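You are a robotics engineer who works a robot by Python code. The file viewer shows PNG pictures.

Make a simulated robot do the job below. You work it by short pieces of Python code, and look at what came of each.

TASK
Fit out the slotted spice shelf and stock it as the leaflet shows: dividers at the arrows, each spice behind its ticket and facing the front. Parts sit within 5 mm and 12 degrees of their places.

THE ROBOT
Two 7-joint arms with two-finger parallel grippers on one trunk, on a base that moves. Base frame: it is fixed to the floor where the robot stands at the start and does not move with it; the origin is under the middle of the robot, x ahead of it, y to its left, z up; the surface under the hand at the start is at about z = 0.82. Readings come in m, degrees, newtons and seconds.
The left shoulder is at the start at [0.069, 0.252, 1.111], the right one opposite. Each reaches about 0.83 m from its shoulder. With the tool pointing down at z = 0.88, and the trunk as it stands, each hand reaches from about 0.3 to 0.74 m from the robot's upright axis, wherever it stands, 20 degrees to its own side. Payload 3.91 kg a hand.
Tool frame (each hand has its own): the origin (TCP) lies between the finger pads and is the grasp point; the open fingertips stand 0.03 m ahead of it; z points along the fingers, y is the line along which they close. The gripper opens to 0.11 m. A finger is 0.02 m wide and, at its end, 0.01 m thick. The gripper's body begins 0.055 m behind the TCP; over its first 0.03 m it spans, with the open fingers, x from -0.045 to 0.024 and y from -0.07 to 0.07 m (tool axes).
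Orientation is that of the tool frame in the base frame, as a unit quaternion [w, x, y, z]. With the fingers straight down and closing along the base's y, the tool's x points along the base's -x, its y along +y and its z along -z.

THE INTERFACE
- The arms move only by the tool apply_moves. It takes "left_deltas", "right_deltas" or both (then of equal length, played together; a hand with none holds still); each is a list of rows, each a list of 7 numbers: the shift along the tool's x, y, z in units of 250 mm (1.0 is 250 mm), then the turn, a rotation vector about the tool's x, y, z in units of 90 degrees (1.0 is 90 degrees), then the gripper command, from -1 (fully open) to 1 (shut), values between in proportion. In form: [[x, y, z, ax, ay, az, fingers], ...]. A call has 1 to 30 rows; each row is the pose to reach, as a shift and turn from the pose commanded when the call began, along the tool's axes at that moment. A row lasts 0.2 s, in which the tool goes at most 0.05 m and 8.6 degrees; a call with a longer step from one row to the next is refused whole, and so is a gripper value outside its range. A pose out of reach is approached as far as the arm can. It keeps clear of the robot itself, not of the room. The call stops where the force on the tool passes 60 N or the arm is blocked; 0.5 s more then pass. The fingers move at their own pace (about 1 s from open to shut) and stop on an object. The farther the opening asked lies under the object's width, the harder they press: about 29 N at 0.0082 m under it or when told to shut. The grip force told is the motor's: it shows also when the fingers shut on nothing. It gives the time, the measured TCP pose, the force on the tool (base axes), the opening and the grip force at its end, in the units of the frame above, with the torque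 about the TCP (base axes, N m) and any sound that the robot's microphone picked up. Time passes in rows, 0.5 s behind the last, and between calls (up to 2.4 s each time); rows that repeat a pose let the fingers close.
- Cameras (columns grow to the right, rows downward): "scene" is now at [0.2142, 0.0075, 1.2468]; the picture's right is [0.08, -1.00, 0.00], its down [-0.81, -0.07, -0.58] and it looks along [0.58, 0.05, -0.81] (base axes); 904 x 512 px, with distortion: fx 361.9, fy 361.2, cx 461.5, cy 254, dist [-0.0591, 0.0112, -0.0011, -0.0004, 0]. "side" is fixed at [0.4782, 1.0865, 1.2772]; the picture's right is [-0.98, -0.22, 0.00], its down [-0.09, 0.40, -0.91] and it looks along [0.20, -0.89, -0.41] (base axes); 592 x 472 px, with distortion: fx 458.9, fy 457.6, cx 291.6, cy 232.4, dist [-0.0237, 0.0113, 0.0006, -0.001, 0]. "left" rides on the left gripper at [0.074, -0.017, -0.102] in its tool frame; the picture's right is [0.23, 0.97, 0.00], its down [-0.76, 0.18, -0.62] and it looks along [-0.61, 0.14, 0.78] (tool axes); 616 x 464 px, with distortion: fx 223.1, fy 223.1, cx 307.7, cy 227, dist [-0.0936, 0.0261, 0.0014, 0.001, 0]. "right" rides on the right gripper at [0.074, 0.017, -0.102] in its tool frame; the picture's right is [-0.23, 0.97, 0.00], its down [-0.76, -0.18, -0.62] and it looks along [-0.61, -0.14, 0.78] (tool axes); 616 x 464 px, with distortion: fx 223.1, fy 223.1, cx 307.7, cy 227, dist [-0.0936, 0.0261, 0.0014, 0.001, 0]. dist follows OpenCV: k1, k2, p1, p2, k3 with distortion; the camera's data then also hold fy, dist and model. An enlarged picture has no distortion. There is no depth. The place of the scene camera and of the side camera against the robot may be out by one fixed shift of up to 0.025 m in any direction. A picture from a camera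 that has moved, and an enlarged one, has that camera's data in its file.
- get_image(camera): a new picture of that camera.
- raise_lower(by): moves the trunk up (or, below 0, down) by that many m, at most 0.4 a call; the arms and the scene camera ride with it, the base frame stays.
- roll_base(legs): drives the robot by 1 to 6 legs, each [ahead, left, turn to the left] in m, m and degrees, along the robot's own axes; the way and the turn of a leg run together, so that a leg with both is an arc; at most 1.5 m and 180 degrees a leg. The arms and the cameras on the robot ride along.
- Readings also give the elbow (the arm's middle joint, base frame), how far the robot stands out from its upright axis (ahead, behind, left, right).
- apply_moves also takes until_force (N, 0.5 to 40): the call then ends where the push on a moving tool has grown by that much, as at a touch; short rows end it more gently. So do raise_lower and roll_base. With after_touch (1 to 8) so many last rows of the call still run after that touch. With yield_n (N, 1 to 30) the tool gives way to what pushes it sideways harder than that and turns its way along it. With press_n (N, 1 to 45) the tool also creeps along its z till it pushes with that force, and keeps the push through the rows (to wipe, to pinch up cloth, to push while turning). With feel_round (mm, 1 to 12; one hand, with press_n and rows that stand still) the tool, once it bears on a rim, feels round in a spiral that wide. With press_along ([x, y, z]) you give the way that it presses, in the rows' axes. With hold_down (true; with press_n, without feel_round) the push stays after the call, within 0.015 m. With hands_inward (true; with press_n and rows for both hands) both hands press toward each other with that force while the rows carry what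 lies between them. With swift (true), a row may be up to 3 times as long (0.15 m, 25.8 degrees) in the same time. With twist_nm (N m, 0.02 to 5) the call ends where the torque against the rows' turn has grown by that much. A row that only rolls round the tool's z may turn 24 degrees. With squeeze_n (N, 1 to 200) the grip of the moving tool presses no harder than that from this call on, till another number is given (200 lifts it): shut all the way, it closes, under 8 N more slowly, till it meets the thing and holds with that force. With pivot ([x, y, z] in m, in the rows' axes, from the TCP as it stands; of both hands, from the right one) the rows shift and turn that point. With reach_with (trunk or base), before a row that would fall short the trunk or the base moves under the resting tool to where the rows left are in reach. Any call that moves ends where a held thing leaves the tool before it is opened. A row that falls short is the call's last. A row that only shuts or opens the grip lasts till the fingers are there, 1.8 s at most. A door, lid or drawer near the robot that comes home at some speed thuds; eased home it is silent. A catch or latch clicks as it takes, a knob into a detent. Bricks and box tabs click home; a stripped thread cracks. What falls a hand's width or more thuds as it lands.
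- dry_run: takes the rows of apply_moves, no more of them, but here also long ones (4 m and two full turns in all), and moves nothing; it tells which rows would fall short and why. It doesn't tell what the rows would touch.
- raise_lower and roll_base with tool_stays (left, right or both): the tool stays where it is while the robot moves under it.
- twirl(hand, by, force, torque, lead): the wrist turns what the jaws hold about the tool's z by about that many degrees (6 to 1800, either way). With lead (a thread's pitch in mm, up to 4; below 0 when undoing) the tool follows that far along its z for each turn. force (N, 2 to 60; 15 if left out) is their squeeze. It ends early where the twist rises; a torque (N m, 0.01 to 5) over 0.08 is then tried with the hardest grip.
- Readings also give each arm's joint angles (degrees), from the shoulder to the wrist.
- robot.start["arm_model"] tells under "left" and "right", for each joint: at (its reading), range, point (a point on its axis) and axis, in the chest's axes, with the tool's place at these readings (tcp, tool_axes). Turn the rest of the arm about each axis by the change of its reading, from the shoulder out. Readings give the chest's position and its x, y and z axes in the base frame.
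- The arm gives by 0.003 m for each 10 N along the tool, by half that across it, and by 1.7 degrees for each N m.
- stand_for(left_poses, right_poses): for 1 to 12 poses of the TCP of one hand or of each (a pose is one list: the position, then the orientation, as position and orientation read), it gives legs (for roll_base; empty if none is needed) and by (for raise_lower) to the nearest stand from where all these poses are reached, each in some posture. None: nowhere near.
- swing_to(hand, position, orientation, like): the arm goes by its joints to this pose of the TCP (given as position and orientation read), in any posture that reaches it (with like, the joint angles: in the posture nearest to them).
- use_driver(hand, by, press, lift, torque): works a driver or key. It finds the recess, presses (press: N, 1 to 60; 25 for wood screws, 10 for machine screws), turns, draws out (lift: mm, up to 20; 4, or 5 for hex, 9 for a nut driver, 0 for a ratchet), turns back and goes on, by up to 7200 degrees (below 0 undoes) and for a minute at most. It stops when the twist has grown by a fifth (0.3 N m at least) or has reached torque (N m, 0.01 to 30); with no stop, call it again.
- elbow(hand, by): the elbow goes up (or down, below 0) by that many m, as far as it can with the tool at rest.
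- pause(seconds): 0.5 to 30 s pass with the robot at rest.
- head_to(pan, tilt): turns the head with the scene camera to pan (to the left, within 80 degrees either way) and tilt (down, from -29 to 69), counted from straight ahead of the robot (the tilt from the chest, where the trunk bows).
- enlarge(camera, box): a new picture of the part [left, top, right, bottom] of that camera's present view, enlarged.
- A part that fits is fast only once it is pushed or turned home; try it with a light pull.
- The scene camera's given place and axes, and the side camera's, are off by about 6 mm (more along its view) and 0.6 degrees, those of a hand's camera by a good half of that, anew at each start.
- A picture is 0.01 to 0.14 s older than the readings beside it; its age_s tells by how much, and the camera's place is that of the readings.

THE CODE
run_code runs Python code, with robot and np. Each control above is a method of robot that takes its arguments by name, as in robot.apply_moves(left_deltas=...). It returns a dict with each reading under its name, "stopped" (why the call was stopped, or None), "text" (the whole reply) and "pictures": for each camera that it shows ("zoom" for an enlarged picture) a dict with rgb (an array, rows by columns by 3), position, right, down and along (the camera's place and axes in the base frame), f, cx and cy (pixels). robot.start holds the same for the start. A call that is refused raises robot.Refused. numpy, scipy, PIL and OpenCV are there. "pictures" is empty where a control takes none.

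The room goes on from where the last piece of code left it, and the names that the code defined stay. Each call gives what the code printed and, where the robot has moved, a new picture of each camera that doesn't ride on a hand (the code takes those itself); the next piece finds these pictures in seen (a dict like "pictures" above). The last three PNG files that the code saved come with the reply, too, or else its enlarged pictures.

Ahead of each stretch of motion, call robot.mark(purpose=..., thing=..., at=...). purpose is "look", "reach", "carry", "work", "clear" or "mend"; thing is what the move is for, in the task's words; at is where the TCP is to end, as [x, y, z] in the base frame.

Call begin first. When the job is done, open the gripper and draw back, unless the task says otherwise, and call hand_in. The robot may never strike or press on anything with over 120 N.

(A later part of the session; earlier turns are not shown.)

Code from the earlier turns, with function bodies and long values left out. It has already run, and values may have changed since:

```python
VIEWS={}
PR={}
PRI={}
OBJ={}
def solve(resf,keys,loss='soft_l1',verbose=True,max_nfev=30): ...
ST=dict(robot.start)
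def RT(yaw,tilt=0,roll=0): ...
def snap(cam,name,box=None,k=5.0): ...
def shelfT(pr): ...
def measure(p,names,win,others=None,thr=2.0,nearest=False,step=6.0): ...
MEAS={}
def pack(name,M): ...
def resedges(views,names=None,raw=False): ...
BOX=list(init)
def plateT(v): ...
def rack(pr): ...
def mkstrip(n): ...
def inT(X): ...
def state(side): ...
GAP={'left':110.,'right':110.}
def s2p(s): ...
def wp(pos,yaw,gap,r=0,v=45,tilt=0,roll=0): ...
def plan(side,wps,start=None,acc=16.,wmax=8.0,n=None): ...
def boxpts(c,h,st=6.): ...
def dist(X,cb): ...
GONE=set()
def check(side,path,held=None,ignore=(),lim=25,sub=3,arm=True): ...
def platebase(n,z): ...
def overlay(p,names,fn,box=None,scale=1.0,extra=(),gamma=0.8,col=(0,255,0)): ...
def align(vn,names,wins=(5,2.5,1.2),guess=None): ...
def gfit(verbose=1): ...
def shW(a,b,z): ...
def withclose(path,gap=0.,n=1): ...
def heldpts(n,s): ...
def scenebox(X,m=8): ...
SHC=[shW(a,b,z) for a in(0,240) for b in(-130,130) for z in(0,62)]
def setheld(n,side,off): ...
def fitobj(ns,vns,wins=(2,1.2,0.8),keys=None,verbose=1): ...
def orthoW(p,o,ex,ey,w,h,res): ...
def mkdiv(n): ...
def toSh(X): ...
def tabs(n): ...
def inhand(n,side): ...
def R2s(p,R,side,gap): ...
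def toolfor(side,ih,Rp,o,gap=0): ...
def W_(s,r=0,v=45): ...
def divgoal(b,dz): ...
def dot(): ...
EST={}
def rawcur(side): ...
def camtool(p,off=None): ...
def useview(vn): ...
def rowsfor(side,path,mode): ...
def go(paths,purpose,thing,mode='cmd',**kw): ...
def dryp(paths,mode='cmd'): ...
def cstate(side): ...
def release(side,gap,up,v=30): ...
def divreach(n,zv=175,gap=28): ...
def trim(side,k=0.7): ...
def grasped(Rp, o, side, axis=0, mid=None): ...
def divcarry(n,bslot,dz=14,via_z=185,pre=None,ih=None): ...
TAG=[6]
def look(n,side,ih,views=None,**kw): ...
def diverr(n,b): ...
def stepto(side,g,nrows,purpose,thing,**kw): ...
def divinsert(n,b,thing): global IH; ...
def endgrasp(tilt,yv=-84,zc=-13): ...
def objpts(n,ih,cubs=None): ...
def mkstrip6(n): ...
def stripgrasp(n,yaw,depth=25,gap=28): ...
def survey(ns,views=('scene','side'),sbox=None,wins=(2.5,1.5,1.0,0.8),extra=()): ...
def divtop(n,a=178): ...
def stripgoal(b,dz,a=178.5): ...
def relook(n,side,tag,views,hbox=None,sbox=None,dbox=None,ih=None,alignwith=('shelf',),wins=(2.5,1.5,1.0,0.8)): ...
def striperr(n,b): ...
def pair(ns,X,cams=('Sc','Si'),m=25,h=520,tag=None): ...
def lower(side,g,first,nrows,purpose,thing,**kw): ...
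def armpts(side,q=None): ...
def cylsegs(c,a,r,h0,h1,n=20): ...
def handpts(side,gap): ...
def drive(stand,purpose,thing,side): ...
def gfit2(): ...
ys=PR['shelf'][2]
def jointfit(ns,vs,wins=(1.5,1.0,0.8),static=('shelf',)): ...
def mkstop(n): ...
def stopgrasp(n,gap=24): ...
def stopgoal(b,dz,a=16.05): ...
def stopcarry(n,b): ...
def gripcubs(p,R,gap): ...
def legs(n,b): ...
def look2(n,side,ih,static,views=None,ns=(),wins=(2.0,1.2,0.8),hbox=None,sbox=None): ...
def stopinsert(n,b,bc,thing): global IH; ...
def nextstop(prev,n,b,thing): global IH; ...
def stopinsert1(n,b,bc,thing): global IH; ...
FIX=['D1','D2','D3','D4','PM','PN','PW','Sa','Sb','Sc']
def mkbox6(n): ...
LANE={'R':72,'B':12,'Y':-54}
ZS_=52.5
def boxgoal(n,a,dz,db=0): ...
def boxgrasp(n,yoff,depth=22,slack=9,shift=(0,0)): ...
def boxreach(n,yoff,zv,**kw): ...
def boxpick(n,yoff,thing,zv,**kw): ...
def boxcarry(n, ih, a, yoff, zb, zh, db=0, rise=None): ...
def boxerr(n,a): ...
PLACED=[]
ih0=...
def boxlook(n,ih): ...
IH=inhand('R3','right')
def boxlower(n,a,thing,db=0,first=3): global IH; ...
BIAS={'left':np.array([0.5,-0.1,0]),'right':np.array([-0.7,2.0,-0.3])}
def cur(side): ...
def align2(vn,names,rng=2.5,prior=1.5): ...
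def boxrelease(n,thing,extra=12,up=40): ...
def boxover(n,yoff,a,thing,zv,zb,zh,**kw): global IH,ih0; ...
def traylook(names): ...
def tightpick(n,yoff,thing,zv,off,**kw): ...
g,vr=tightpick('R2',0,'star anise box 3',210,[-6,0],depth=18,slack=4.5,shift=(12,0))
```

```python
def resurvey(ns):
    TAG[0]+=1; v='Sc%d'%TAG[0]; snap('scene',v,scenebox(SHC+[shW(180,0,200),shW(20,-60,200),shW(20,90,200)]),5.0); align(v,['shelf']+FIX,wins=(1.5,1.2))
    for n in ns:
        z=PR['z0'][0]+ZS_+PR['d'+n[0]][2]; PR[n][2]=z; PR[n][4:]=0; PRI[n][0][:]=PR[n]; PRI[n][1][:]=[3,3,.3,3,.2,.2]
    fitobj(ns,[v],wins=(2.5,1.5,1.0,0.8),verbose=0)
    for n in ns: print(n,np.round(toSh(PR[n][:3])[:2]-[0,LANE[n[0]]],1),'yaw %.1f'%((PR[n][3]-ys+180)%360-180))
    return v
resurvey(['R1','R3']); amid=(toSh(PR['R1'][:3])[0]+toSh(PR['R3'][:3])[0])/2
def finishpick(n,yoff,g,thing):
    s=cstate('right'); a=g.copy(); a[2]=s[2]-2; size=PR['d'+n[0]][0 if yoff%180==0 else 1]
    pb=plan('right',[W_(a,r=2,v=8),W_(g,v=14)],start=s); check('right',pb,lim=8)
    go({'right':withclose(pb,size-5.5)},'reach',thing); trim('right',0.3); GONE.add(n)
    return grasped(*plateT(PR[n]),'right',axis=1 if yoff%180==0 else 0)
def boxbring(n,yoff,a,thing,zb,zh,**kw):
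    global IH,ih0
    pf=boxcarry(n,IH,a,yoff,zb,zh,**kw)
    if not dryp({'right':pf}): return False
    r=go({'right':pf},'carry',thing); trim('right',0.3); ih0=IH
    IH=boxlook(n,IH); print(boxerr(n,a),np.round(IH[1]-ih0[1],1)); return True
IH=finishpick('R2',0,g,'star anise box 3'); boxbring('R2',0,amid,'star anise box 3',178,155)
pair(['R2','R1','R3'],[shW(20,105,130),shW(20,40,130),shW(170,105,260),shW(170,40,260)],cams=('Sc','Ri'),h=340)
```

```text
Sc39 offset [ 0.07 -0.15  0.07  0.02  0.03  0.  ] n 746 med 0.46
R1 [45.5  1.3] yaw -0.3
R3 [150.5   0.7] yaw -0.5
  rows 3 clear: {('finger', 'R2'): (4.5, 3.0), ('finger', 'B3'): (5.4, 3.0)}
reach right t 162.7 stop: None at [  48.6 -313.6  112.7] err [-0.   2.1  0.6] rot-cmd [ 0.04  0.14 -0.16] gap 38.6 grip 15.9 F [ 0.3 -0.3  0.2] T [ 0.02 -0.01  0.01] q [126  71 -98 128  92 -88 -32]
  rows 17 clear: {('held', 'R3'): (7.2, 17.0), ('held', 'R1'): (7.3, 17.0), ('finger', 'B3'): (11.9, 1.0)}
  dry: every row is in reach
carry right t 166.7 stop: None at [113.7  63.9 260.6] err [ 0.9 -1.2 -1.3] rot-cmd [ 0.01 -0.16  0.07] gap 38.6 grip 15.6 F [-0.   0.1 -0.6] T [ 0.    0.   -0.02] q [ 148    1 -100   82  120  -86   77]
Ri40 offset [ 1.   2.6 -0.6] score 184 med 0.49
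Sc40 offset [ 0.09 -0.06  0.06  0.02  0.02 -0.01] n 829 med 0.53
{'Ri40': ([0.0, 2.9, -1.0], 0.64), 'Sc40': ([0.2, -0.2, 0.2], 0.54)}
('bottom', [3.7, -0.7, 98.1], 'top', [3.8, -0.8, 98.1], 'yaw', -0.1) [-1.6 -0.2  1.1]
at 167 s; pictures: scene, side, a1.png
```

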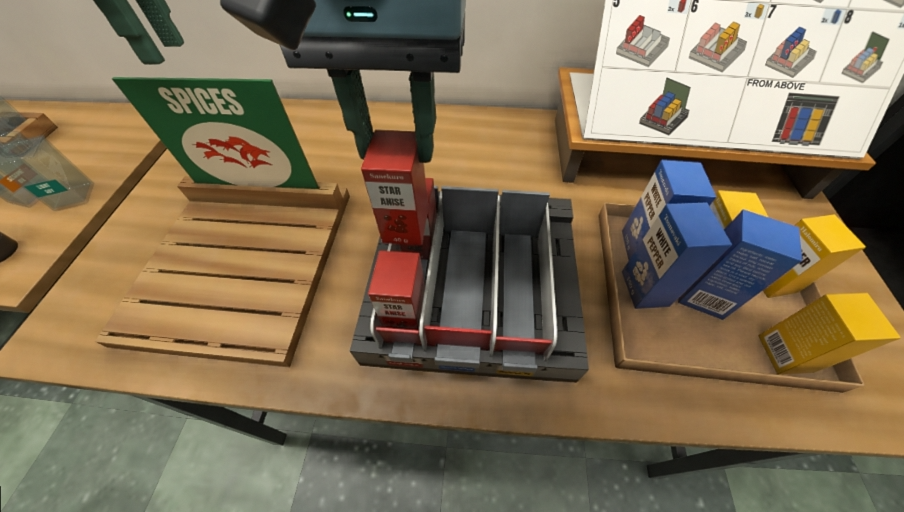

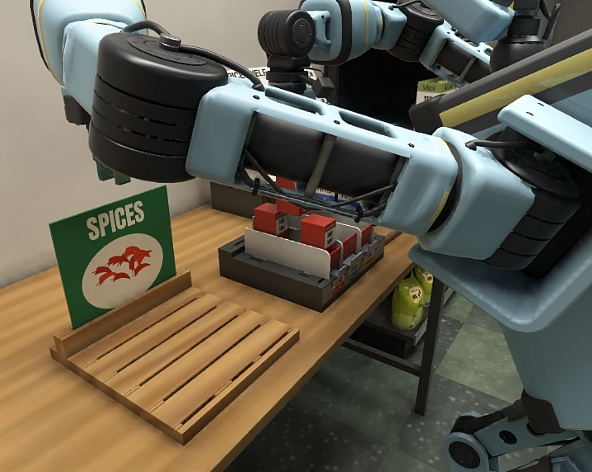

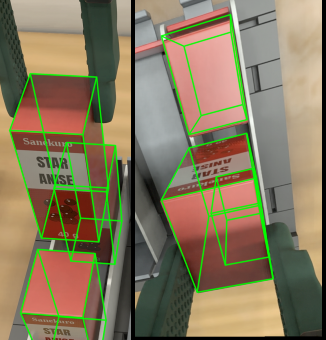

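```python
def boxlower(n,a,thing,db=0,first=3):
    global IH
    g=toolfor('right',IH,*boxgoal(n,a,-1.0,db),gap=GAP['right']); s=state('right'); g[3]+=360*np.round((s[3]-g[3])/360); p=g.copy(); p[2]=s[2]-first
    rows=[p]+([p-[0,0,1.5,0,0,0,0]] if np.linalg.norm(g[:2]-s[:2])>2.5 else [])
    go({'right':np.vstack(rows+[np.linspace(rows[-1],g,9)[1:]])},'carry',thing,mode='meas',until_force=4)
    IH=boxlook(n,IH); e=boxerr(n,a); print(e); return abs(e[1][2])<1.5
if boxlower('R2',amid,'star anise box 3',db=0.3,first=0): boxrelease('R2','star anise box 3')
for yo in (90,0):
  g=boxgrasp('Y3',yo,slack=8 if yo else 0); R=RT(*g[3:6]); hp=handpts('right',g[6]); print(yo,{n:round(min(dist(g[:3]+v@R.T,OBJ[n](PR)[0]).min() for v in hp.values()),1) for n in('B3','B2','Y2')})
dot()
```

```text
carry right t 171.5 stop: None at [107.5  64.5 162.1] err [-3.7 -1.1  0.7] rot-cmd [0.02 0.15 0.06] gap 38.6 grip 16.0 F [-0.4  0.4 -0.8] T [-0.02 -0.04 -0.02] q [ 141    1 -107   88  114  -75   81]
Ri41 offset [1.4 2.4 0.8] score 131 med 0.64
Sc41 offset [ 0.18 -0.19  0.21  0.04  0.05 -0.01] n 737 med 0.54
{'Ri41': ([1.4, 2.6, 0.7], 0.67), 'Sc41': ([0.1, -0.1, 0.1], 0.52)}
('bottom', [-1.8, -0.7, 1.7], 'top', [-2.1, -0.5, 1.7], 'yaw', 0.1)
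90 {'B3': np.float64(22.1), 'B2': np.float64(10.1), 'Y2': np.float64(20.0)}
0 {'B3': np.float64(1.6), 'B2': np.float64(46.0), 'Y2': np.float64(55.8)}
at 171 s; pictures: scene, side, dot.png
```

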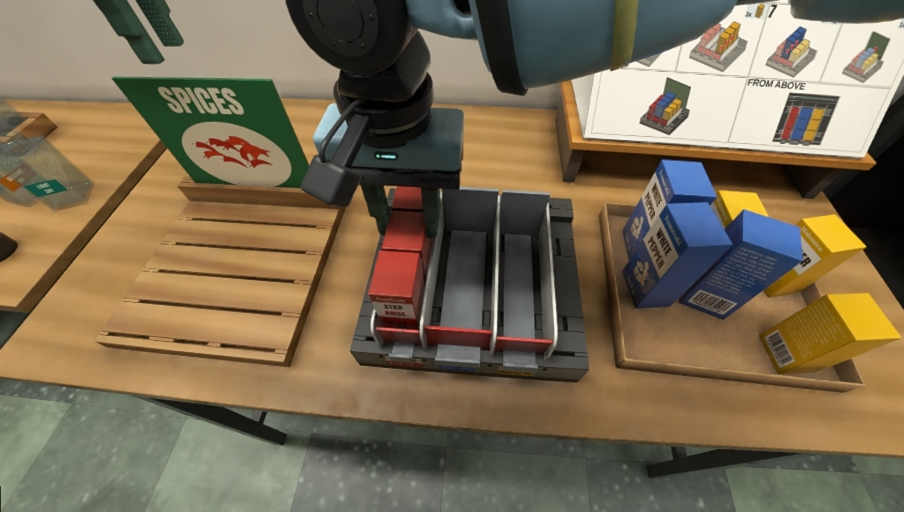

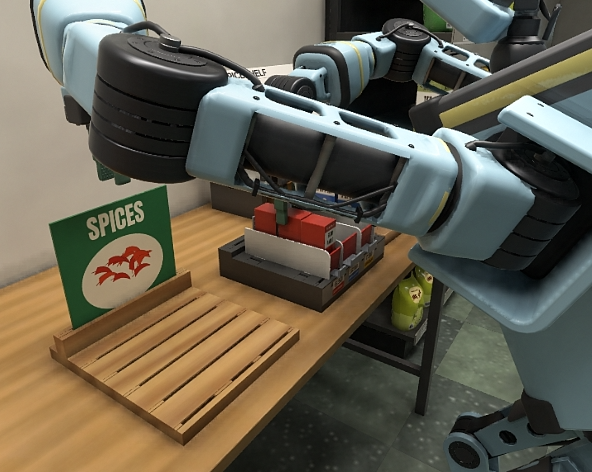

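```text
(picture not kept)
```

```python
s=state('right'); g=s.copy(); g[2]-=2.4; g[0]+=0.7; go({'right':g[None]},'carry','star anise box 3',mode='meas',until_force=4)
PR['R2'][2]-=1.7; PR['R2'][0]+=0.7
def boxlower(n,a,thing,db=0,first=3):
    global IH
    g=toolfor('right',IH,*boxgoal(n,a,-2.5,db),gap=GAP['right']); s=state('right'); g[3]+=360*np.round((s[3]-g[3])/360); p=g.copy(); p[2]=s[2]-first
    rows=[p]+([p-[0,0,1.5,0,0,0,0]] if np.linalg.norm(g[:2]-s[:2])>2.5 else [])
    go({'right':np.vstack(rows+[np.linspace(rows[-1],g,9)[1:]])},'carry',thing,mode='meas',until_force=4)
    IH=boxlook(n,IH); e=boxerr(n,a); print(e); return abs(e[1][2])<1.5
boxrelease('R2','star anise box 3')
boxover('Y3',90,149.5,'ginger box 1',225,172,140,slack=7)
pair(['Y3'],[shW(110,-20,100),shW(110,-90,100),shW(190,-20,255),shW(190,-90,255)],cams=('Sc','Ri'),h=300)
```

```text
carry right t 172.1 stop: None at [108.8  65.6 161.3] err [-1.3  0.9  1.1] rot-cmd [ 0.01  0.08 -0.05] gap 38.6 grip 15.6 F [0.  0.4 2.5] T [0.   0.08 0.05] q [ 141    1 -107   88  114  -75   81]
  rows 4 clear: {('finger', 'R2'): (4.7, 1.7)}
clear right t 173.6 stop: None at [108.7  65.6 199.7] err [-0.1  0.  -1.6] rot-cmd [-0.07  0.17  0.02] gap 50.7 grip 0.0 F [ 0.6 -0.3 -0.7] T [-0.01  0.02  0.  ] q [ 143    1 -104   87  116  -80   80]
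  rows 15 clear: {('finger', 'Y3'): (7.0, 15.0), ('finger', 'B2'): (11.1, 15.0)}
  dry: every row is in reach
reach right t 177.7 stop: None at [ 194.4 -338.1  122.4] err [ 1.6 -0.2 -0.6] rot-cmd [-0.26 -0.19  0.16] gap 48.9 grip 17.3 F [-0.2  0.7 -0.5] T [ 0.01 -0.02  0.  ] q [ 138   53 -116   94  101  -80   38]
  rows 17 clear: {('held', 'PM'): (8.6, 17.0), ('held', 'PW'): (10.6, 17.0), ('held', 'B3'): (10.9, 3.3)}
  dry: every row is in reach
carry right t 181.8 stop: None at [147.2 -58.8 257.5] err [-1.9  0.9  0.8] rot-cmd [ 0.21 -0.19 -0.09] gap 48.8 grip 16.5 F [ 0.1 -0.2 -1. ] T [-0.03  0.01  0.  ] q [142  21 -96  92 112 -91 -19]
Ri42 offset [0.  1.  0.5] score 200 med 0.38
Sc42 offset [ 0.31 -0.18  0.29  0.03  0.06 -0.02] n 856 med 0.57
{'Ri42': ([0.4, 1.2, 0.8], 0.49), 'Sc42': ([0.2, -0.2, 0.1], 0.56)}
('bottom', [-1.7, -0.1, 86.5], 'top', [-0.7, -0.6, 86.5], 'yaw', 0.1) [ 0.5 -0.2  1. ]
at 182 s; pictures: scene, side, a1.png
```

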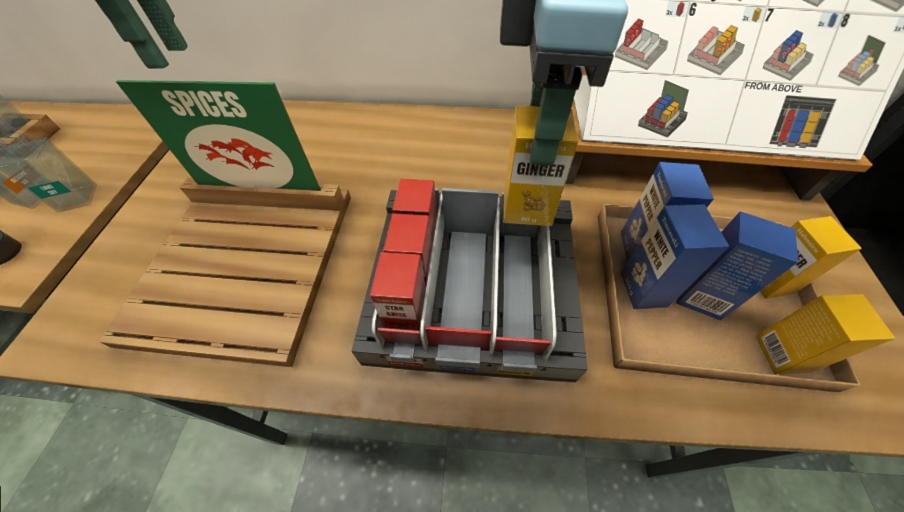

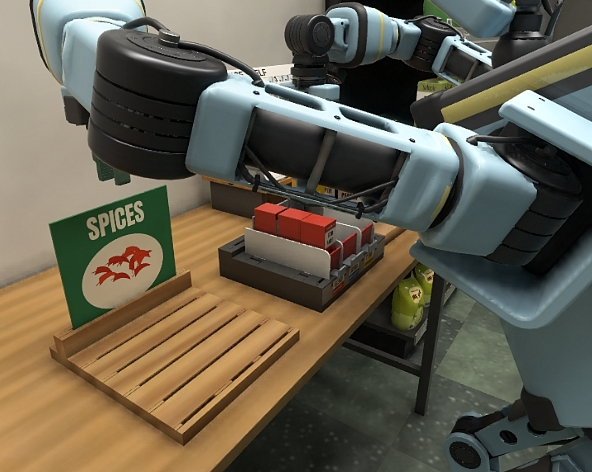

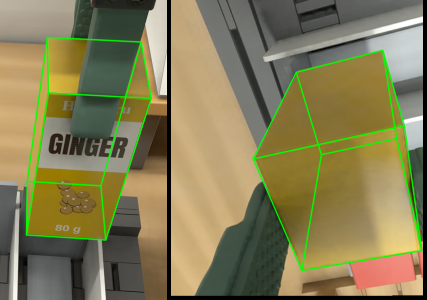

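```python
ok_=boxlower('Y3',149.2,'ginger box 1',db=-0.2)
if ok_:
    boxrelease('Y3','ginger box 1')
    IH=boxpick('Y1',0,'ginger box 2',215,slack=10)
    def frontcarry(n,ih,a,yoff,zb,zh=113,back=7,um=None,v1=None):
        s=cstate('right'); gp=toolfor('right',ih,*boxgoal(n,a-back,zh-ZS_-PR['z0'][0]),gap=s[6]); gp[3]+=360*np.round((yoff-gp[3])/360)
        u=s.copy(); u[2]=gp[2]+(zb-zh); c=gp.copy(); c[2]=u[2]; c[0]=min(gp[0],um or 999)
        w=[W_(u,r=25)]+([W_(np.r_[v1,u[2],(s[3]*2+gp[3])/3,0,0,s[6]],r=40)] if v1 is not None else [])+[W_(c,r=min(25,zb-zh-2)),W_(gp,v=20)]
        pf=plan('right',w,start=s); pc_=pf.copy(); pc_[:,6]+=5.5; check('right',pc_[1:],held=(objpts(n,ih),0),lim=22); return pf
    pf=frontcarry('Y1',IH,97,0,142,um=45); dryp({'right':pf}); print(np.round(pf[-6:]))
dot()
```

```text
carry right t 186.2 stop: stopped in row 9 (right hand): the force on the tool changed by as much as was asked; the commanded pose now lies on the row's line, as far along as the tool got at [149.7 -59.1 171.9] err [1.2 0.3 2.5] rot-cmd [-0.2  -0.19 -0.11] gap 48.8 grip 16.6 F [-0.2 -0.9  0.6] T [-0.04  0.01  0.  ] q [ 135   21 -101   97  104  -84  -16]
Ri43 offset [-1.7  1.7 -0.1] score 152 med 0.45
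Sc43 offset [ 0.29 -0.19  0.27  0.03  0.07 -0.  ] n 829 med 0.56
{'Ri43': ([-1.6, 1.7, 0.1], 0.42), 'Sc43': ([0.2, -0.1, 0.2], 0.57)}
('bottom', [0.9, -0.8, 0.4], 'top', [0.4, -0.4, 0.4], 'yaw', 0.1)
  rows 4 clear: {}
clear right t 187.7 stop: None at [148.2 -60.1 211.2] err [-0.7 -0.7 -1. ] rot-cmd [-0.11 -0.23 -0.01] gap 61.0 grip 0.1 F [-0.5  1.1 -0.6] T [ 0.05 -0.02 -0.01] q [138  21 -98  96 108 -88 -17]
  rows 14 clear: {('finger', 'Y1'): (10.0, 14.0)}
  dry: every row is in reach
reach right t 191.5 stop: None at [  46.6 -405.6  124.3] err [-0.6  1.   1.2] rot-cmd [-0.21  0.17 -0.09] gap 50.7 grip 17.3 F [ 0.2 -1.3  0. ] T [0.02 0.03 0.01] q [ 132   83 -102  123   92  -90  -56]
  rows 18 clear: {('held', 'D1'): (7.1, 18.0), ('held', 'D2'): (7.1, 18.0), ('held', 'Y3'): (10.1, 18.0), ('held', 'B3'): (15.2, 4.7), ('held', 'B1'): (19.7, 9.7)}
  dry: every row is in reach
[[  45. -124.  261.   17.    0.   -0.   46.]
 [  45.  -96.  261.    9.    0.   -0.   46.]
 [  46.  -70.  260.    2.    0.   -0.   46.]
 [  65.  -61.  248.   -1.    0.   -0.   46.]
 [  82.  -61.  237.   -1.    0.    0.   46.]
 [  91.  -61.  232.   -1.    0.    0.   46.]]
at 192 s; pictures: scene, side, dot.png
```

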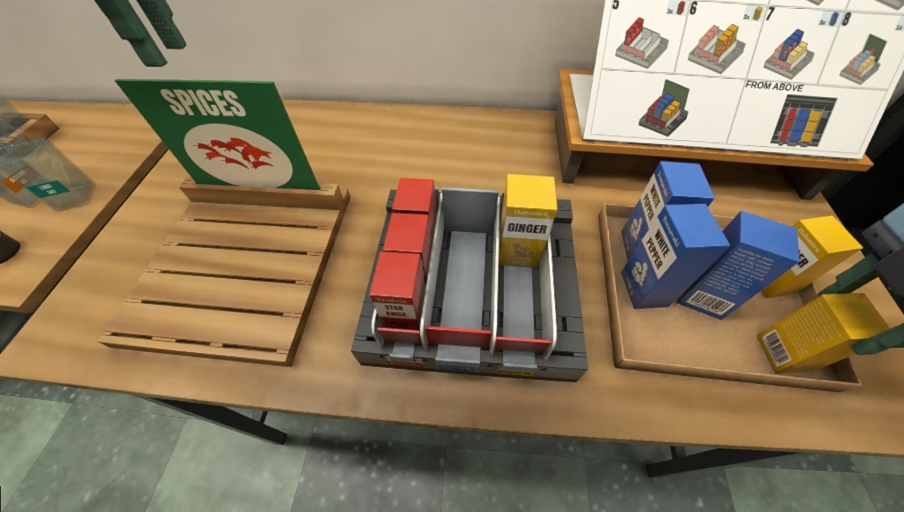

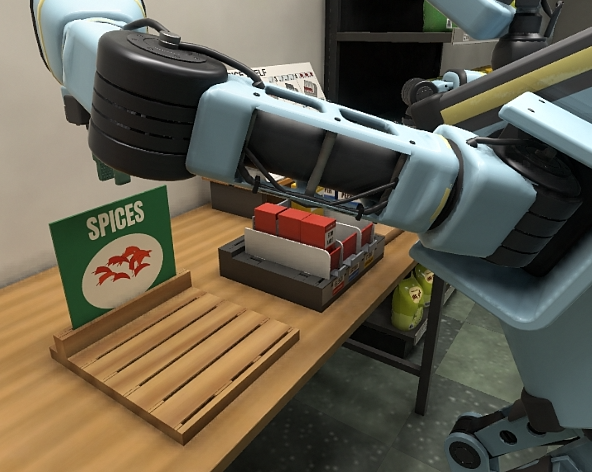

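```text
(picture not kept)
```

```python
def bringfront(n,yoff,a,thing,zb,**kw):
    global IH,ih0
    pf=frontcarry(n,IH,a,yoff,zb,**kw)
    if not dryp({'right':pf}): return False
    go({'right':pf},'carry',thing); trim('right',0.3); ih0=IH
    IH=boxlook(n,IH); e=boxerr(n,a); print(e,np.round(IH[1]-ih0[1],1)); return np.abs(IH[1]-ih0[1]).max()<3 and abs(e[1][1])<3.5 and abs(e[5])<1.5
resurvey(['Y3','R1','R2','R3'])
if bringfront('Y1',0,97,'ginger box 2',162,um=70):
    if boxlower('Y1',97,'ginger box 2',db=-0.1,first=2): boxrelease('Y1','ginger box 2')
dot()
```

```text
Sc44 offset [ 0.05 -0.05  0.09  0.01  0.03  0.  ] n 662 med 0.5
Y3 [150.2  -1.1] yaw 0.0
R1 [45.1  1.3] yaw -0.6
R2 [96.2 -0.4] yaw 0.1
R3 [150.6   0.7] yaw -0.0
  rows 18 clear: {('held', 'D1'): (7.1, 18.0), ('held', 'D2'): (7.1, 18.0), ('held', 'Y3'): (10.7, 18.0), ('held', 'B1'): (18.3, 9.7), ('held', 'B3'): (20.7, 5.0)}
  dry: every row is in reach
carry right t 195.8 stop: None at [ 91.2 -61.1 231.6] err [ 0.6 -0.3  0. ] rot-cmd [0.24 0.14 0.28] gap 50.6 grip 16.7 F [-0.3  0.5 -0.7] T [-0.   -0.02 -0.01] q [ 148   23 -103  106  116  -82   78]
Ri45 offset [0.4 1.9 0.2] score 207 med 0.56
Sc45 offset [ 0.13  0.11  0.08 -0.    0.03 -0.01] n 777 med 0.54
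{'Ri45': ([0.7, 1.7, 0.2], 0.56), 'Sc45': ([0.1, 0.2, 0.0], 0.54)}
('bottom', [-5.1, -0.5, 58.6], 'top', [-4.6, -0.9, 58.6], 'yaw', 0.5) [-0.9 -0.1  0.3]
carry right t 199.3 stop: stopped in row 10 (right hand): the force on the tool changed by as much as was asked; the commanded pose now lies on the row's line, as far along as the tool got at [ 96.8 -60.2 172.1] err [0.1 0.6 1.6] rot-cmd [-0.12 -0.1   0.16] gap 50.6 grip 16.6 F [ 0.4 -0.5  0.5] T [-0.01  0.02  0.01] q [ 143   22 -107  108  110  -77   81]
Ri46 offset [-0.8  1.2  0.7] score 150 med 0.77
Sc46 offset [ 0.08  0.08  0.21 -0.01  0.03 -0.01] n 716 med 0.53
{'Ri46': ([-0.8, 1.1, 0.6], 0.68), 'Sc46': ([0.1, 0.1, 0.1], 0.56)}
('bottom', [1.0, -1.1, -0.1], 'top', [0.5, -0.6, -0.1], 'yaw', -0.1)
  rows 4 clear: {}
clear right t 200.8 stop: None at [ 96.  -60.3 213.1] err [-1.2  0.9  0.3] rot-cmd [-0.09 -0.12  0.05] gap 62.6 grip 0.1 F [ 0.5 -0.2 -0.1] T [-0.03  0.01  0.02] q [ 146   23 -104  107  114  -81   79]
at 201 s; pictures: scene, side, dot.png
```

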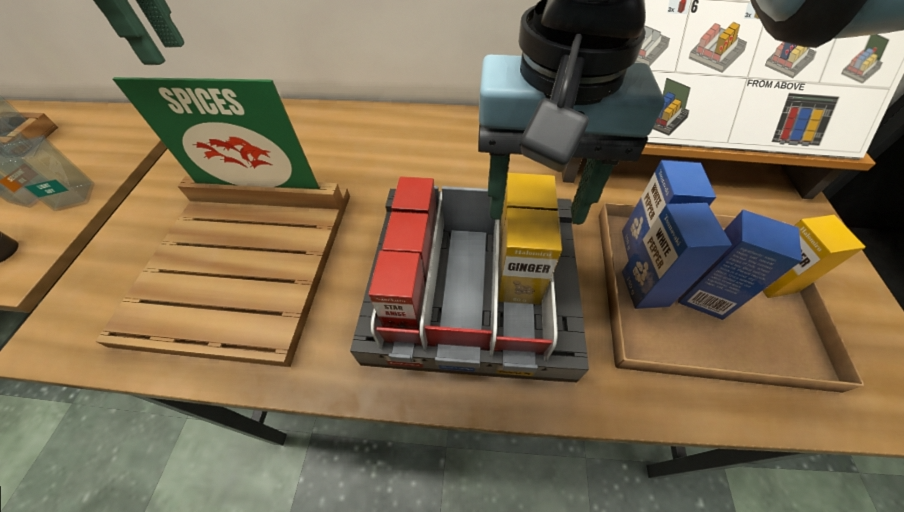

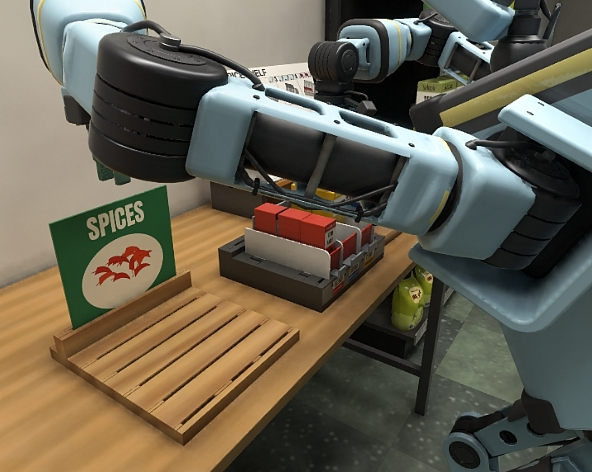

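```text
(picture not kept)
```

```python
IH=boxpick('Y2',0,'ginger box 3',225,slack=10)
if IH is not None and ST['right_grasp_force']>8:
    resurvey(['Y3','Y1'])
    if bringfront('Y2',0,44.8,'ginger box 3',170,um=42,back=6):
        if boxlower('Y2',44.8,'ginger box 3',db=0.2,first=2): boxrelease('Y2','ginger box 3')
for n,yo,sl,sh in (('B1',90,7,(0,0)),('B1',90,5,(0,-10)),('B1',90,5,(0,10)),('B3',0,5,(0,0)),('B3',0,5,(-10,0)),('B2',90,9,(0,0))):
  g=boxgrasp(n,yo,slack=sl,shift=sh,depth=20); R=RT(*g[3:6]); hp=handpts('right',g[6]); print(n,yo,sl,sh,np.round(g),{m:round(min(dist(g[:3]+v@R.T,OBJ[m](PR)[0]).min() for v in hp.values()),1) for m in('B1','B2','B3') if m!=n})
dot()
```

```text
rows 16 clear: {('finger', 'Y2'): (10.0, 16.0)}
  dry: every row is in reach
reach right t 205.4 stop: None at [ 157.5 -433.9  122.4] err [-0.7  0.6 -0.6] rot-cmd [-0.13  0.02  0.19] gap 50.7 grip 17.2 F [ 1.  -0.1  0.4] T [-0.    0.01 -0.02] q [ 142   66 -119   96   98  -82  104]
Sc47 offset [ 0.06 -0.06  0.14  0.01  0.03 -0.  ] n 625 med 0.5
Y3 [150.2  -1.2] yaw 0.5
Y1 [97.9 -1.2] yaw -0.0
  rows 17 clear: {('held', 'Y1'): (3.8, 13.7), ('held', 'D1'): (6.7, 17.0), ('held', 'D2'): (7.0, 17.0), ('held', 'Sa'): (16.1, 17.0), ('held', 'Sc'): (16.9, 17.0)}
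  dry: every row is in reach
carry right t 209.4 stop: None at [ 38.9 -59.2 229.9] err [1.3 1.  0.2] rot-cmd [ 0.06 -0.02 -0.38] gap 50.7 grip 16.5 F [-0.  -0.5 -0.2] T [-0.    0.01  0.  ] q [146  25 -96 116 115 -84  89]
Ri48 offset [-0.4  0.5  0.6] score 178 med 0.55
Sc48 offset [ 0.06  0.08  0.12 -0.    0.03 -0.02] n 687 med 0.51
{'Ri48': ([-0.3, 0.3, 0.7], 0.55), 'Sc48': ([-0.0, 0.1, 0.1], 0.55)}
('bottom', [-5.9, 0.1, 58.4], 'top', [-5.3, -0.9, 58.4], 'yaw', 0.1) [ 1.2 -0.3  1.3]
carry right t 212.9 stop: stopped in row 10 (right hand): the force on the tool changed by as much as was asked; the commanded pose now lies on the row's line, as far along as the tool got at [ 44.4 -59.4 171. ] err [-0.4  0.4  1.4] rot-cmd [-0.03  0.37 -0.21] gap 50.7 grip 16.9 F [0.4 0.5 0.2] T [0.01 0.   0.01] q [ 141   24 -102  119  107  -79   91]
Ri49 offset [-0.9  0.7  0.4] score 148 med 0.69
Sc49 offset [ 0.04  0.14  0.14 -0.02  0.02 -0.02] n 644 med 0.56
{'Ri49': ([-0.9, 0.6, 0.4], 0.69), 'Sc49': ([0.0, 0.1, 0.1], 0.57)}
('bottom', [-0.8, -0.4, -0.3], 'top', [-0.3, -0.5, -0.3], 'yaw', 0.1)
  rows 4 clear: {}
clear right t 214.4 stop: None at [ 44.2 -59.7 212.3] err [-0.4  0.7  0.7] rot-cmd [-0.07  0.23 -0.13] gap 62.6 grip 0.1 F [-0.7  0.7  0.2] T [ 0.03 -0.02  0.  ] q [144  25 -98 117 112 -83  90]
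B1 90 7 (0, 0) [ 133. -244.  155.    7.    0.    0.   63.] {'B2': np.float64(26.5), 'B3': np.float64(1.5)}
B1 90 5 (0, -10) [ 123. -245.  155.    7.    0.    0.   59.] {'B2': np.float64(36.0), 'B3': np.float64(-1.6)}
B1 90 5 (0, 10) [ 142. -243.  155.    7.    0.    0.   59.] {'B2': np.float64(16.5), 'B3': np.float64(8.1)}
B3 0 5 (0, 0) [ 124. -321.  155.  158.    0.    0.   69.] {'B1': np.float64(4.8), 'B2': np.float64(21.8)}
B3 0 5 (-10, 0) [ 133. -325.  155.  158.    0.    0.   69.] {'B1': np.float64(9.7), 'B2': np.float64(14.8)}
B2 90 9 (0, 0) [ 204. -254.  155.   -0.    0.    0.   67.] {'B1': np.float64(33.4), 'B3': np.float64(34.2)}
at 214 s; pictures: scene, side, dot.png
```

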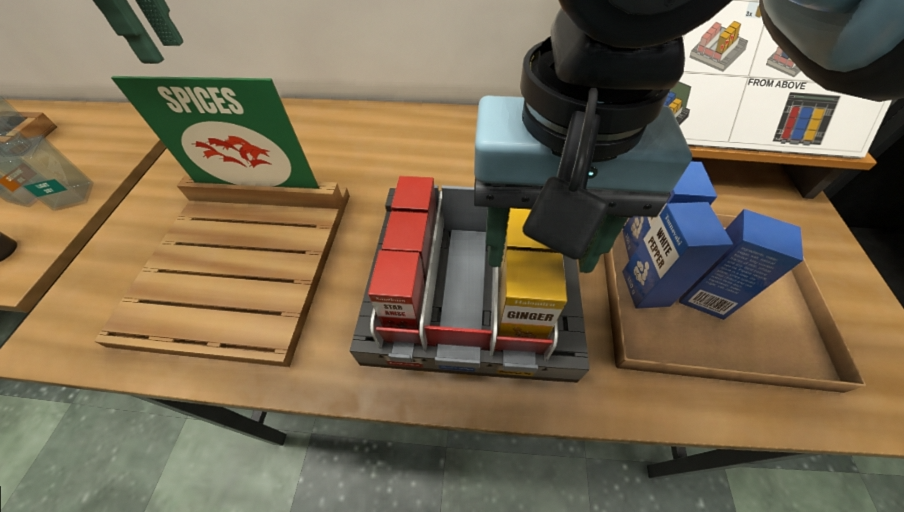

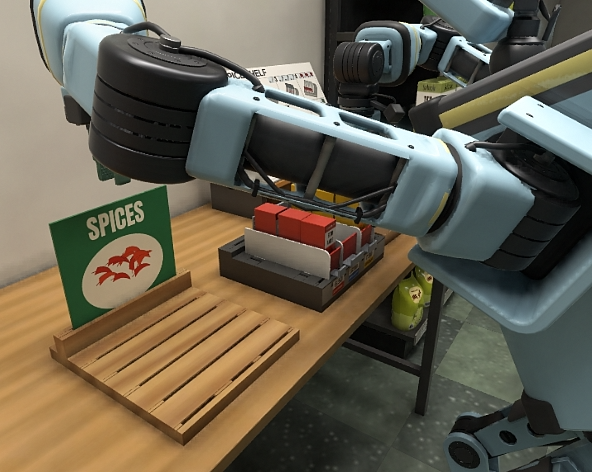

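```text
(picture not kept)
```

```python
IH=boxpick('B2',90,'white pepper box 1',225,slack=9,depth=22)
resurvey(['Y3','Y1','Y2'])
pf=boxcarry('B2',IH,149.5,90,184,140); dryp({'right':pf}); print(np.round(pf)); dot()
```

```text
rows 10 clear: {('finger', 'B2'): (9.0, 10.0)}
  dry: every row is in reach
reach right t 217.5 stop: None at [ 205.1 -254.2  153.6] err [0.8 0.3 0.6] rot-cmd [-0.02 -0.04  0.14] gap 48.8 grip 17.1 F [-0.4 -0.6  0.2] T [ 0.   -0.03 -0.01] q [ 133   44 -104   93  100  -86   48]
Sc50 offset [-0.02 -0.    0.12  0.01  0.02 -0.  ] n 590 med 0.52
Y3 [150.3  -1.2] yaw 0.3
Y1 [97.9 -1.2] yaw 0.3
Y2 [44.3 -0.8] yaw -0.1
  rows 18 clear: {('held', 'PW'): (8.8, 18.0), ('held', 'B1'): (10.0, 1.0), ('held', 'Y3'): (10.3, 16.3), ('held', 'Y1'): (11.1, 16.3), ('held', 'R2'): (11.2, 18.0), ('held', 'R3'): (11.5, 18.0), ('held', 'PN'): (11.8, 18.0), ('held', 'PM'): (12.8, 18.0)}
  dry: every row is in reach
[[ 205. -254.  165.   -0.   -0.    0.   44.]
 [ 205. -254.  191.   -0.   -0.    0.   44.]
 [ 205. -254.  230.   -0.   -0.    0.   44.]
 [ 205. -254.  273.   -0.   -0.    0.   44.]
 [ 205. -254.  316.   -0.   -0.    0.   44.]
 [ 201. -235.  332.    6.   -0.    0.   44.]
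 [ 196. -213.  332.   14.   -0.    0.   44.]
 [ 192. -191.  332.   22.   -0.    0.   44.]
 [ 187. -169.  332.   29.   -0.    0.   44.]
 [ 182. -146.  332.   37.   -0.    0.   44.]
 [ 177. -124.  332.   45.   -0.    0.   44.]
 [ 173. -102.  332.   52.   -0.    0.   44.]
 [ 168.  -80.  332.   60.   -0.    0.   44.]
 [ 163.  -58.  332.   67.   -0.    0.   44.]
 [ 159.  -36.  332.   75.   -0.    0.   44.]
 [ 154.  -14.  332.   83.   -0.    0.   44.]
 [ 150.    3.  320.   89.   -0.    0.   44.]
 [ 150.    5.  298.   89.   -0.   -0.   44.]
 [ 150.    5.  288.   89.   -0.   -0.   44.]]
at 218 s; pictures: scene, side, dot.png
```

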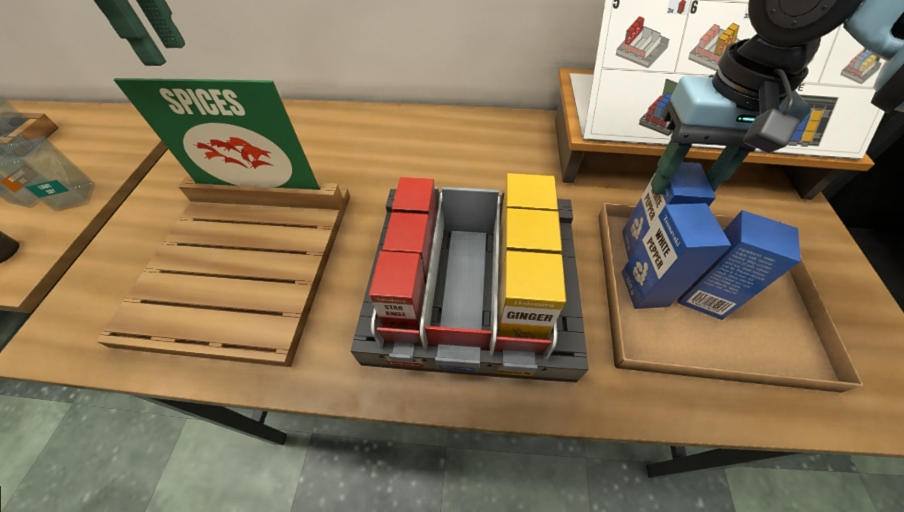

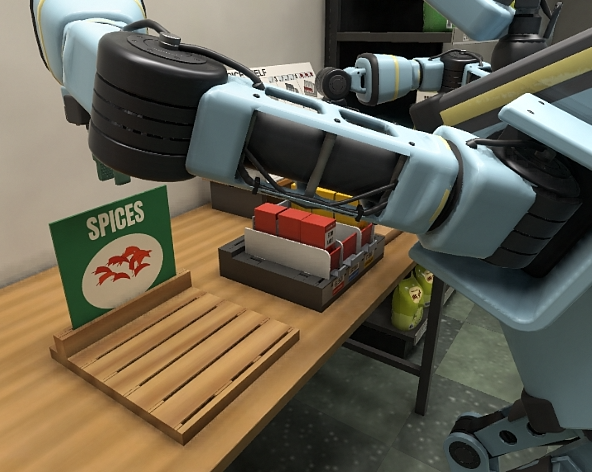

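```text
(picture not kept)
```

```python
def bluecarry(n,ih,a,yoff,zb=184,zh=140,drift=(0,0),back=0):
    s=cstate('right'); gp=toolfor('right',ih,*boxgoal(n,a-back,zh-ZS_-PR['z0'][0]),gap=s[6]); gp[3]+=360*np.round((yoff-gp[3])/360)
    u=s.copy(); u[2]=gp[2]+(zb-zh); u[:2]+=drift; c=gp.copy(); c[2]=u[2]; d=c.copy(); d[2]-=16; e=c+(u-c)*(22/max(np.linalg.norm((u-c)[:3]),np.abs(u-c)[3]*5.6))
    pf=plan('right',[W_(u,r=25),W_(e),W_(c,r=10,v=14),W_(d,v=10),W_(gp,v=22)],start=s); pc_=pf.copy(); pc_[:,6]+=5.5; check('right',pc_[1:],held=(objpts(n,ih),0),lim=20); return pf
def runbring(n,pf,a,thing):
    global IH,ih0
    if not dryp({'right':pf}): return False
    go({'right':pf},'carry',thing); trim('right',0.3); ih0=IH
    IH=boxlook(n,IH); e=boxerr(n,a); print(e,np.round(IH[1]-ih0[1],1)); return np.abs(IH[1]-ih0[1]).max()<3 and abs(e[1][1])<3.5 and abs(e[5])<1.5
pf=bluecarry('B2',IH,149.5,90,drift=(10,0))
if runbring('B2',pf,149.5,'white pepper box 1'):
    if boxlower('B2',149.3,'white pepper box 1',db=0.2): boxrelease('B2','white pepper box 1')
dot()
```

```text
rows 20 clear: {('held', 'PW'): (8.8, 20.0), ('held', 'R2'): (11.2, 20.0), ('held', 'R3'): (11.5, 20.0), ('held', 'Y3'): (11.8, 20.0), ('held', 'PN'): (11.8, 20.0), ('held', 'Y1'): (12.1, 18.3), ('held', 'B1'): (12.2, 1.0), ('held', 'PM'): (12.8, 20.0)}
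  dry: every row is in reach
carry right t 222.1 stop: None at [148.3   5.4 287.1] err [-1.5 -0.1 -0.9] rot-cmd [-0.08 -0.29 -0.22] gap 49.2 grip 17.6 F [ 0.  -0.1 -1.4] T [ 0.02 -0.02  0.03] q [139   9 -87  81 109 -99 -16]
Ri51 offset [-0.3  0.7  0.1] score 143 med 0.69
Sc51 offset [ 0.08  0.02  0.18  0.    0.03 -0.  ] n 911 med 0.51
{'Ri51': ([0.2, 1.0, 0.1], 0.77), 'Sc51': ([0.1, 0.0, 0.1], 0.55)}
('bottom', [-0.7, -0.9, 86.3], 'top', [-1.1, -0.8, 86.3], 'yaw', -0.1) [-0.1  0.  -1.2]
carry right t 226.5 stop: stopped in row 9 (right hand): the force on the tool changed by as much as was asked; the commanded pose now lies on the row's line, as far along as the tool got at [150.6   6.7 201.4] err [0.9 1.1 3. ] rot-cmd [-0.1  -0.08  0.06] gap 49.2 grip 17.1 F [ 0.6  0.  -0.6] T [ 0.01 -0.02  0.  ] q [134  11 -92  87 105 -91 -14]
Ri52 offset [-0.4  1.4 -0.6] score 95 med 0.95
Sc52 offset [ 0.17 -0.04  0.19  0.    0.04  0.01] n 872 med 0.52
{'Ri52': ([-0.1, 1.3, -0.4], 0.8), 'Sc52': ([0.2, -0.1, 0.1], 0.54)}
('bottom', [1.2, 0.7, 0.1], 'top', [1.4, 0.7, 0.1], 'yaw', 0.1)
  rows 4 clear: {}
clear right t 228.0 stop: None at [149.8   6.6 241.6] err [-1.   0.6  0.5] rot-cmd [-0.12 -0.08  0.14] gap 61.1 grip 0.0 F [-0.2 -0.4  0. ] T [ 0.01 -0.01  0.  ] q [136  10 -90  84 107 -95 -15]
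at 228 s; pictures: scene, side, dot.png
```

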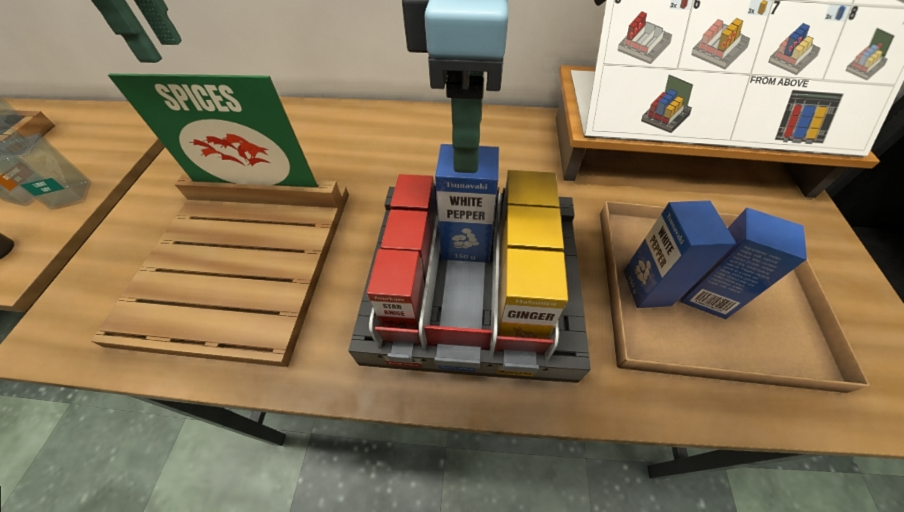

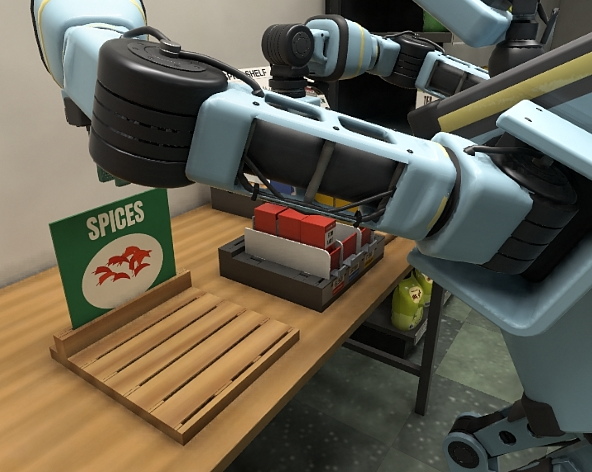

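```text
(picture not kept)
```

```python
IH=boxpick('B1',180,'white pepper box 2',235,slack=9,depth=20)
resurvey(['B2'])
def bluefront(n,ih,a,yoff,um,zb=184,zh=114,drift=(0,0),back=8,frac=0.8):
    s=cstate('right'); gp=toolfor('right',ih,*boxgoal(n,a-back,zh-ZS_-PR['z0'][0]),gap=s[6]); gp[3]+=360*np.round((yoff-gp[3])/360)
    u=s.copy(); u[2]=gp[2]+(zb-zh); u[:2]+=drift; c=gp.copy(); c[2]=u[2]; c[0]=min(gp[0],um); d=c.copy(); d[2]-=16
    m=u+(c-u)*0.6; m[0]=um; m[3]=u[3]+(c[3]-u[3])*frac; e=c.copy(); e[1]-=20
    pf=plan('right',[W_(u,r=25),W_(m,r=30),W_(e),W_(c,r=10,v=14),W_(d,v=10),W_(gp,v=28)],start=s); pc_=pf.copy(); pc_[:,6]+=5.5; check('right',pc_[1:],held=(objpts(n,ih),0),lim=22); return pf
pf=bluefront('B1',IH,97.3,180,78,drift=(-12,6)); dryp({'right':pf}); print(np.round(pf[3:])[:,:4].tolist()); dot()
```

```text
rows 10 clear: {('finger', 'B1'): (9.0, 10.0)}
  dry: every row is in reach
reach right t 231.1 stop: None at [ 132.  -243.8  154.1] err [-0.5  0.  -0.9] rot-cmd [0.2  0.03 0.06] gap 59.1 grip 17.0 F [ 1.2 -0.1  0.7] T [ 0.01 -0.01 -0.01] q [129  52 -94 111  98 -91 -38]
Sc53 offset [ 0.03  0.01  0.1  -0.    0.02  0.01] n 508 med 0.58
B2 [150.4   0.6] yaw -0.3
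  rows 21 clear: {('held', 'D3'): (8.9, 21.0), ('held', 'D2'): (9.4, 21.0), ('held', 'R2'): (10.3, 20.3), ('held', 'Y2'): (11.5, 18.3), ('held', 'B2'): (11.5, 21.0), ('held', 'Y1'): (11.9, 18.3), ('held', 'R1'): (11.9, 20.0), ('held', 'B3'): (14.8, 1.0), ('held', 'R3'): (16.6, 21.0), ('held', 'Y3'): (16.6, 21.0)}
  dry: every row is in reach
[[124.0, -240.0, 277.0, 97.0], [120.0, -237.0, 321.0, 97.0], [115.0, -220.0, 332.0, 105.0], [110.0, -203.0, 332.0, 113.0], [105.0, -186.0, 332.0, 121.0], [100.0, -168.0, 332.0, 128.0], [95.0, -151.0, 332.0, 136.0], [90.0, -134.0, 332.0, 144.0], [85.0, -117.0, 332.0, 152.0], [80.0, -99.0, 332.0, 160.0], [78.0, -71.0, 332.0, 167.0], [78.0, -38.0, 332.0, 175.0], [78.0, -17.0, 332.0, 179.0], [78.0, -3.0, 332.0, 179.0], [78.0, 5.0, 325.0, 179.0], [78.0, 5.0, 315.0, 179.0], [82.0, 5.0, 297.0, 179.0], [87.0, 5.0, 273.0, 179.0], [89.0, 5.0, 262.0, 179.0]]
at 231 s; pictures: scene, side, dot.png
```

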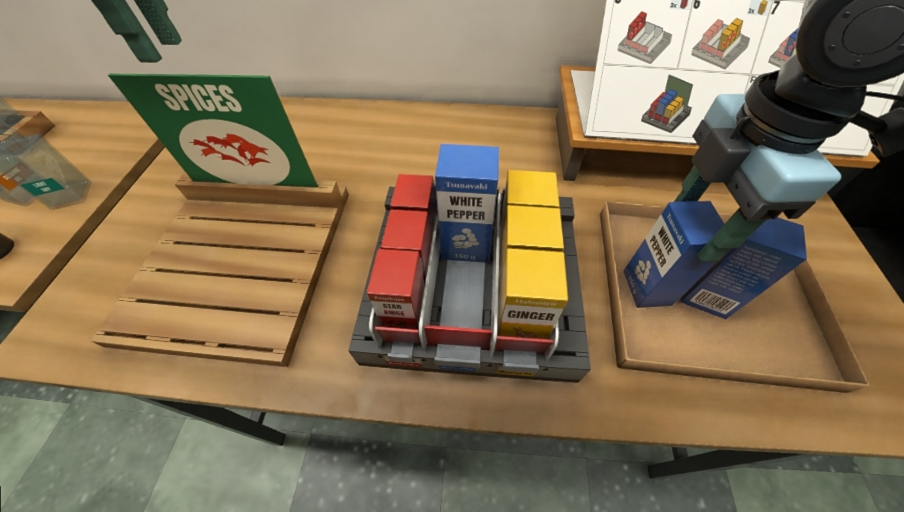

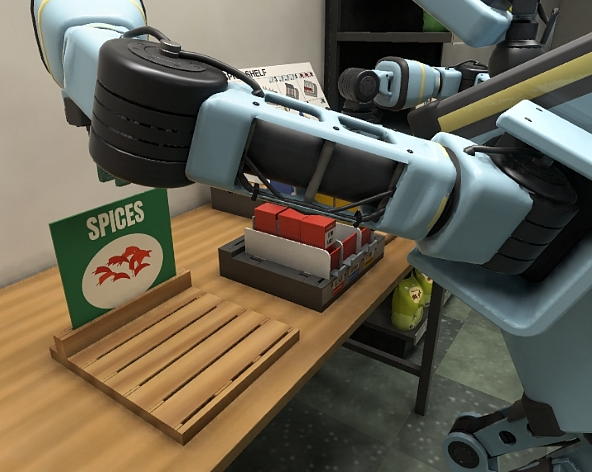

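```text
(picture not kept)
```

```python
if runbring('B1',pf,97.3,'white pepper box 2'):
    if boxlower('B1',97.2,'white pepper box 2',db=0,first=2): boxrelease('B1','white pepper box 2',extra=10)
dot()
```

```text
dry: every row is in reach
carry right t 236.1 stop: None at [ 90.4   5.1 262.6] err [ 0.9 -0.2  0.2] rot-cmd [ 0.21 -0.08  0.07] gap 59.2 grip 16.7 F [-0.1 -0.3 -1.6] T [ 0.01 -0.03  0.01] q [139  13 -86  96 111 -96 -95]
Ri54 offset [-1.6  1.1 -1.9] score 109 med 0.73
Sc54 offset [ 0.16  0.01  0.14 -0.01  0.04  0.01] n 761 med 0.56
{'Ri54': ([-1.4, 1.3, -1.9], 0.68), 'Sc54': ([0.0, -0.1, 0.0], 0.56)}
('bottom', [-8.0, -0.3, 58.7], 'top', [-8.1, -0.8, 58.7], 'yaw', 0.2) [-0.5 -0.1  0. ]
carry right t 239.8 stop: stopped in row 10 (right hand): the force on the tool changed by as much as was asked; the commanded pose now lies on the row's line, as far along as the tool got at [ 98.5   5.6 204.2] err [0.6 0.5 4.2] rot-cmd [-0.16 -0.14  0.12] gap 59.2 grip 16.9 F [-0.   0.3 -2.1] T [-0.   -0.04 -0.02] q [134  13 -90  98 105 -92 -94]
Ri55 offset [-0.9  1.6 -1.5] score 77 med 0.89
Sc55 offset [ 0.2  -0.1   0.22  0.02  0.05  0.01] n 744 med 0.53
{'Ri55': ([-1.1, 1.5, -1.6], 0.82), 'Sc55': ([0.1, -0.1, 0.1], 0.54)}
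('bottom', [0.2, -0.9, 0.5], 'top', [0.5, -0.2, 0.5], 'yaw', 0.2)
  rows 4 clear: {('finger', 'B1'): (4.9, 2.3)}
clear right t 241.1 stop: None at [ 98.1   5.7 243.3] err [0.1 0.7 0.2] rot-cmd [-0.04 -0.17  0.27] gap 68.7 grip 0.0 F [0.1 0.  0.7] T [-0.01  0.02  0.  ] q [136  12 -87  96 108 -96 -95]
at 241 s; pictures: scene, side, dot.png
```

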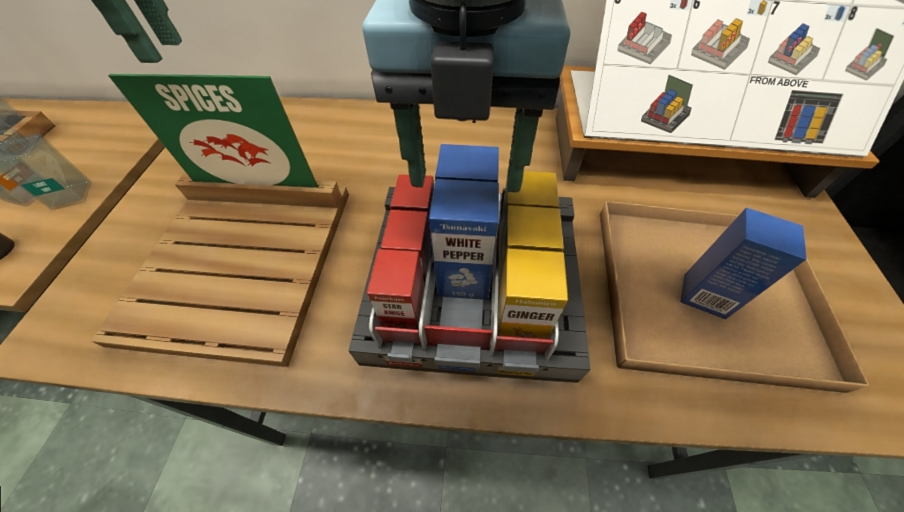

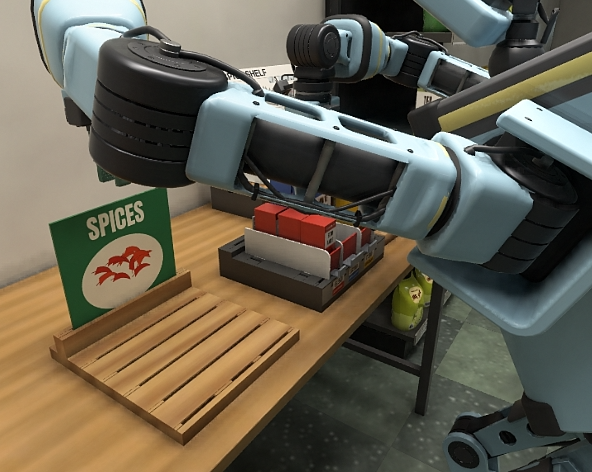

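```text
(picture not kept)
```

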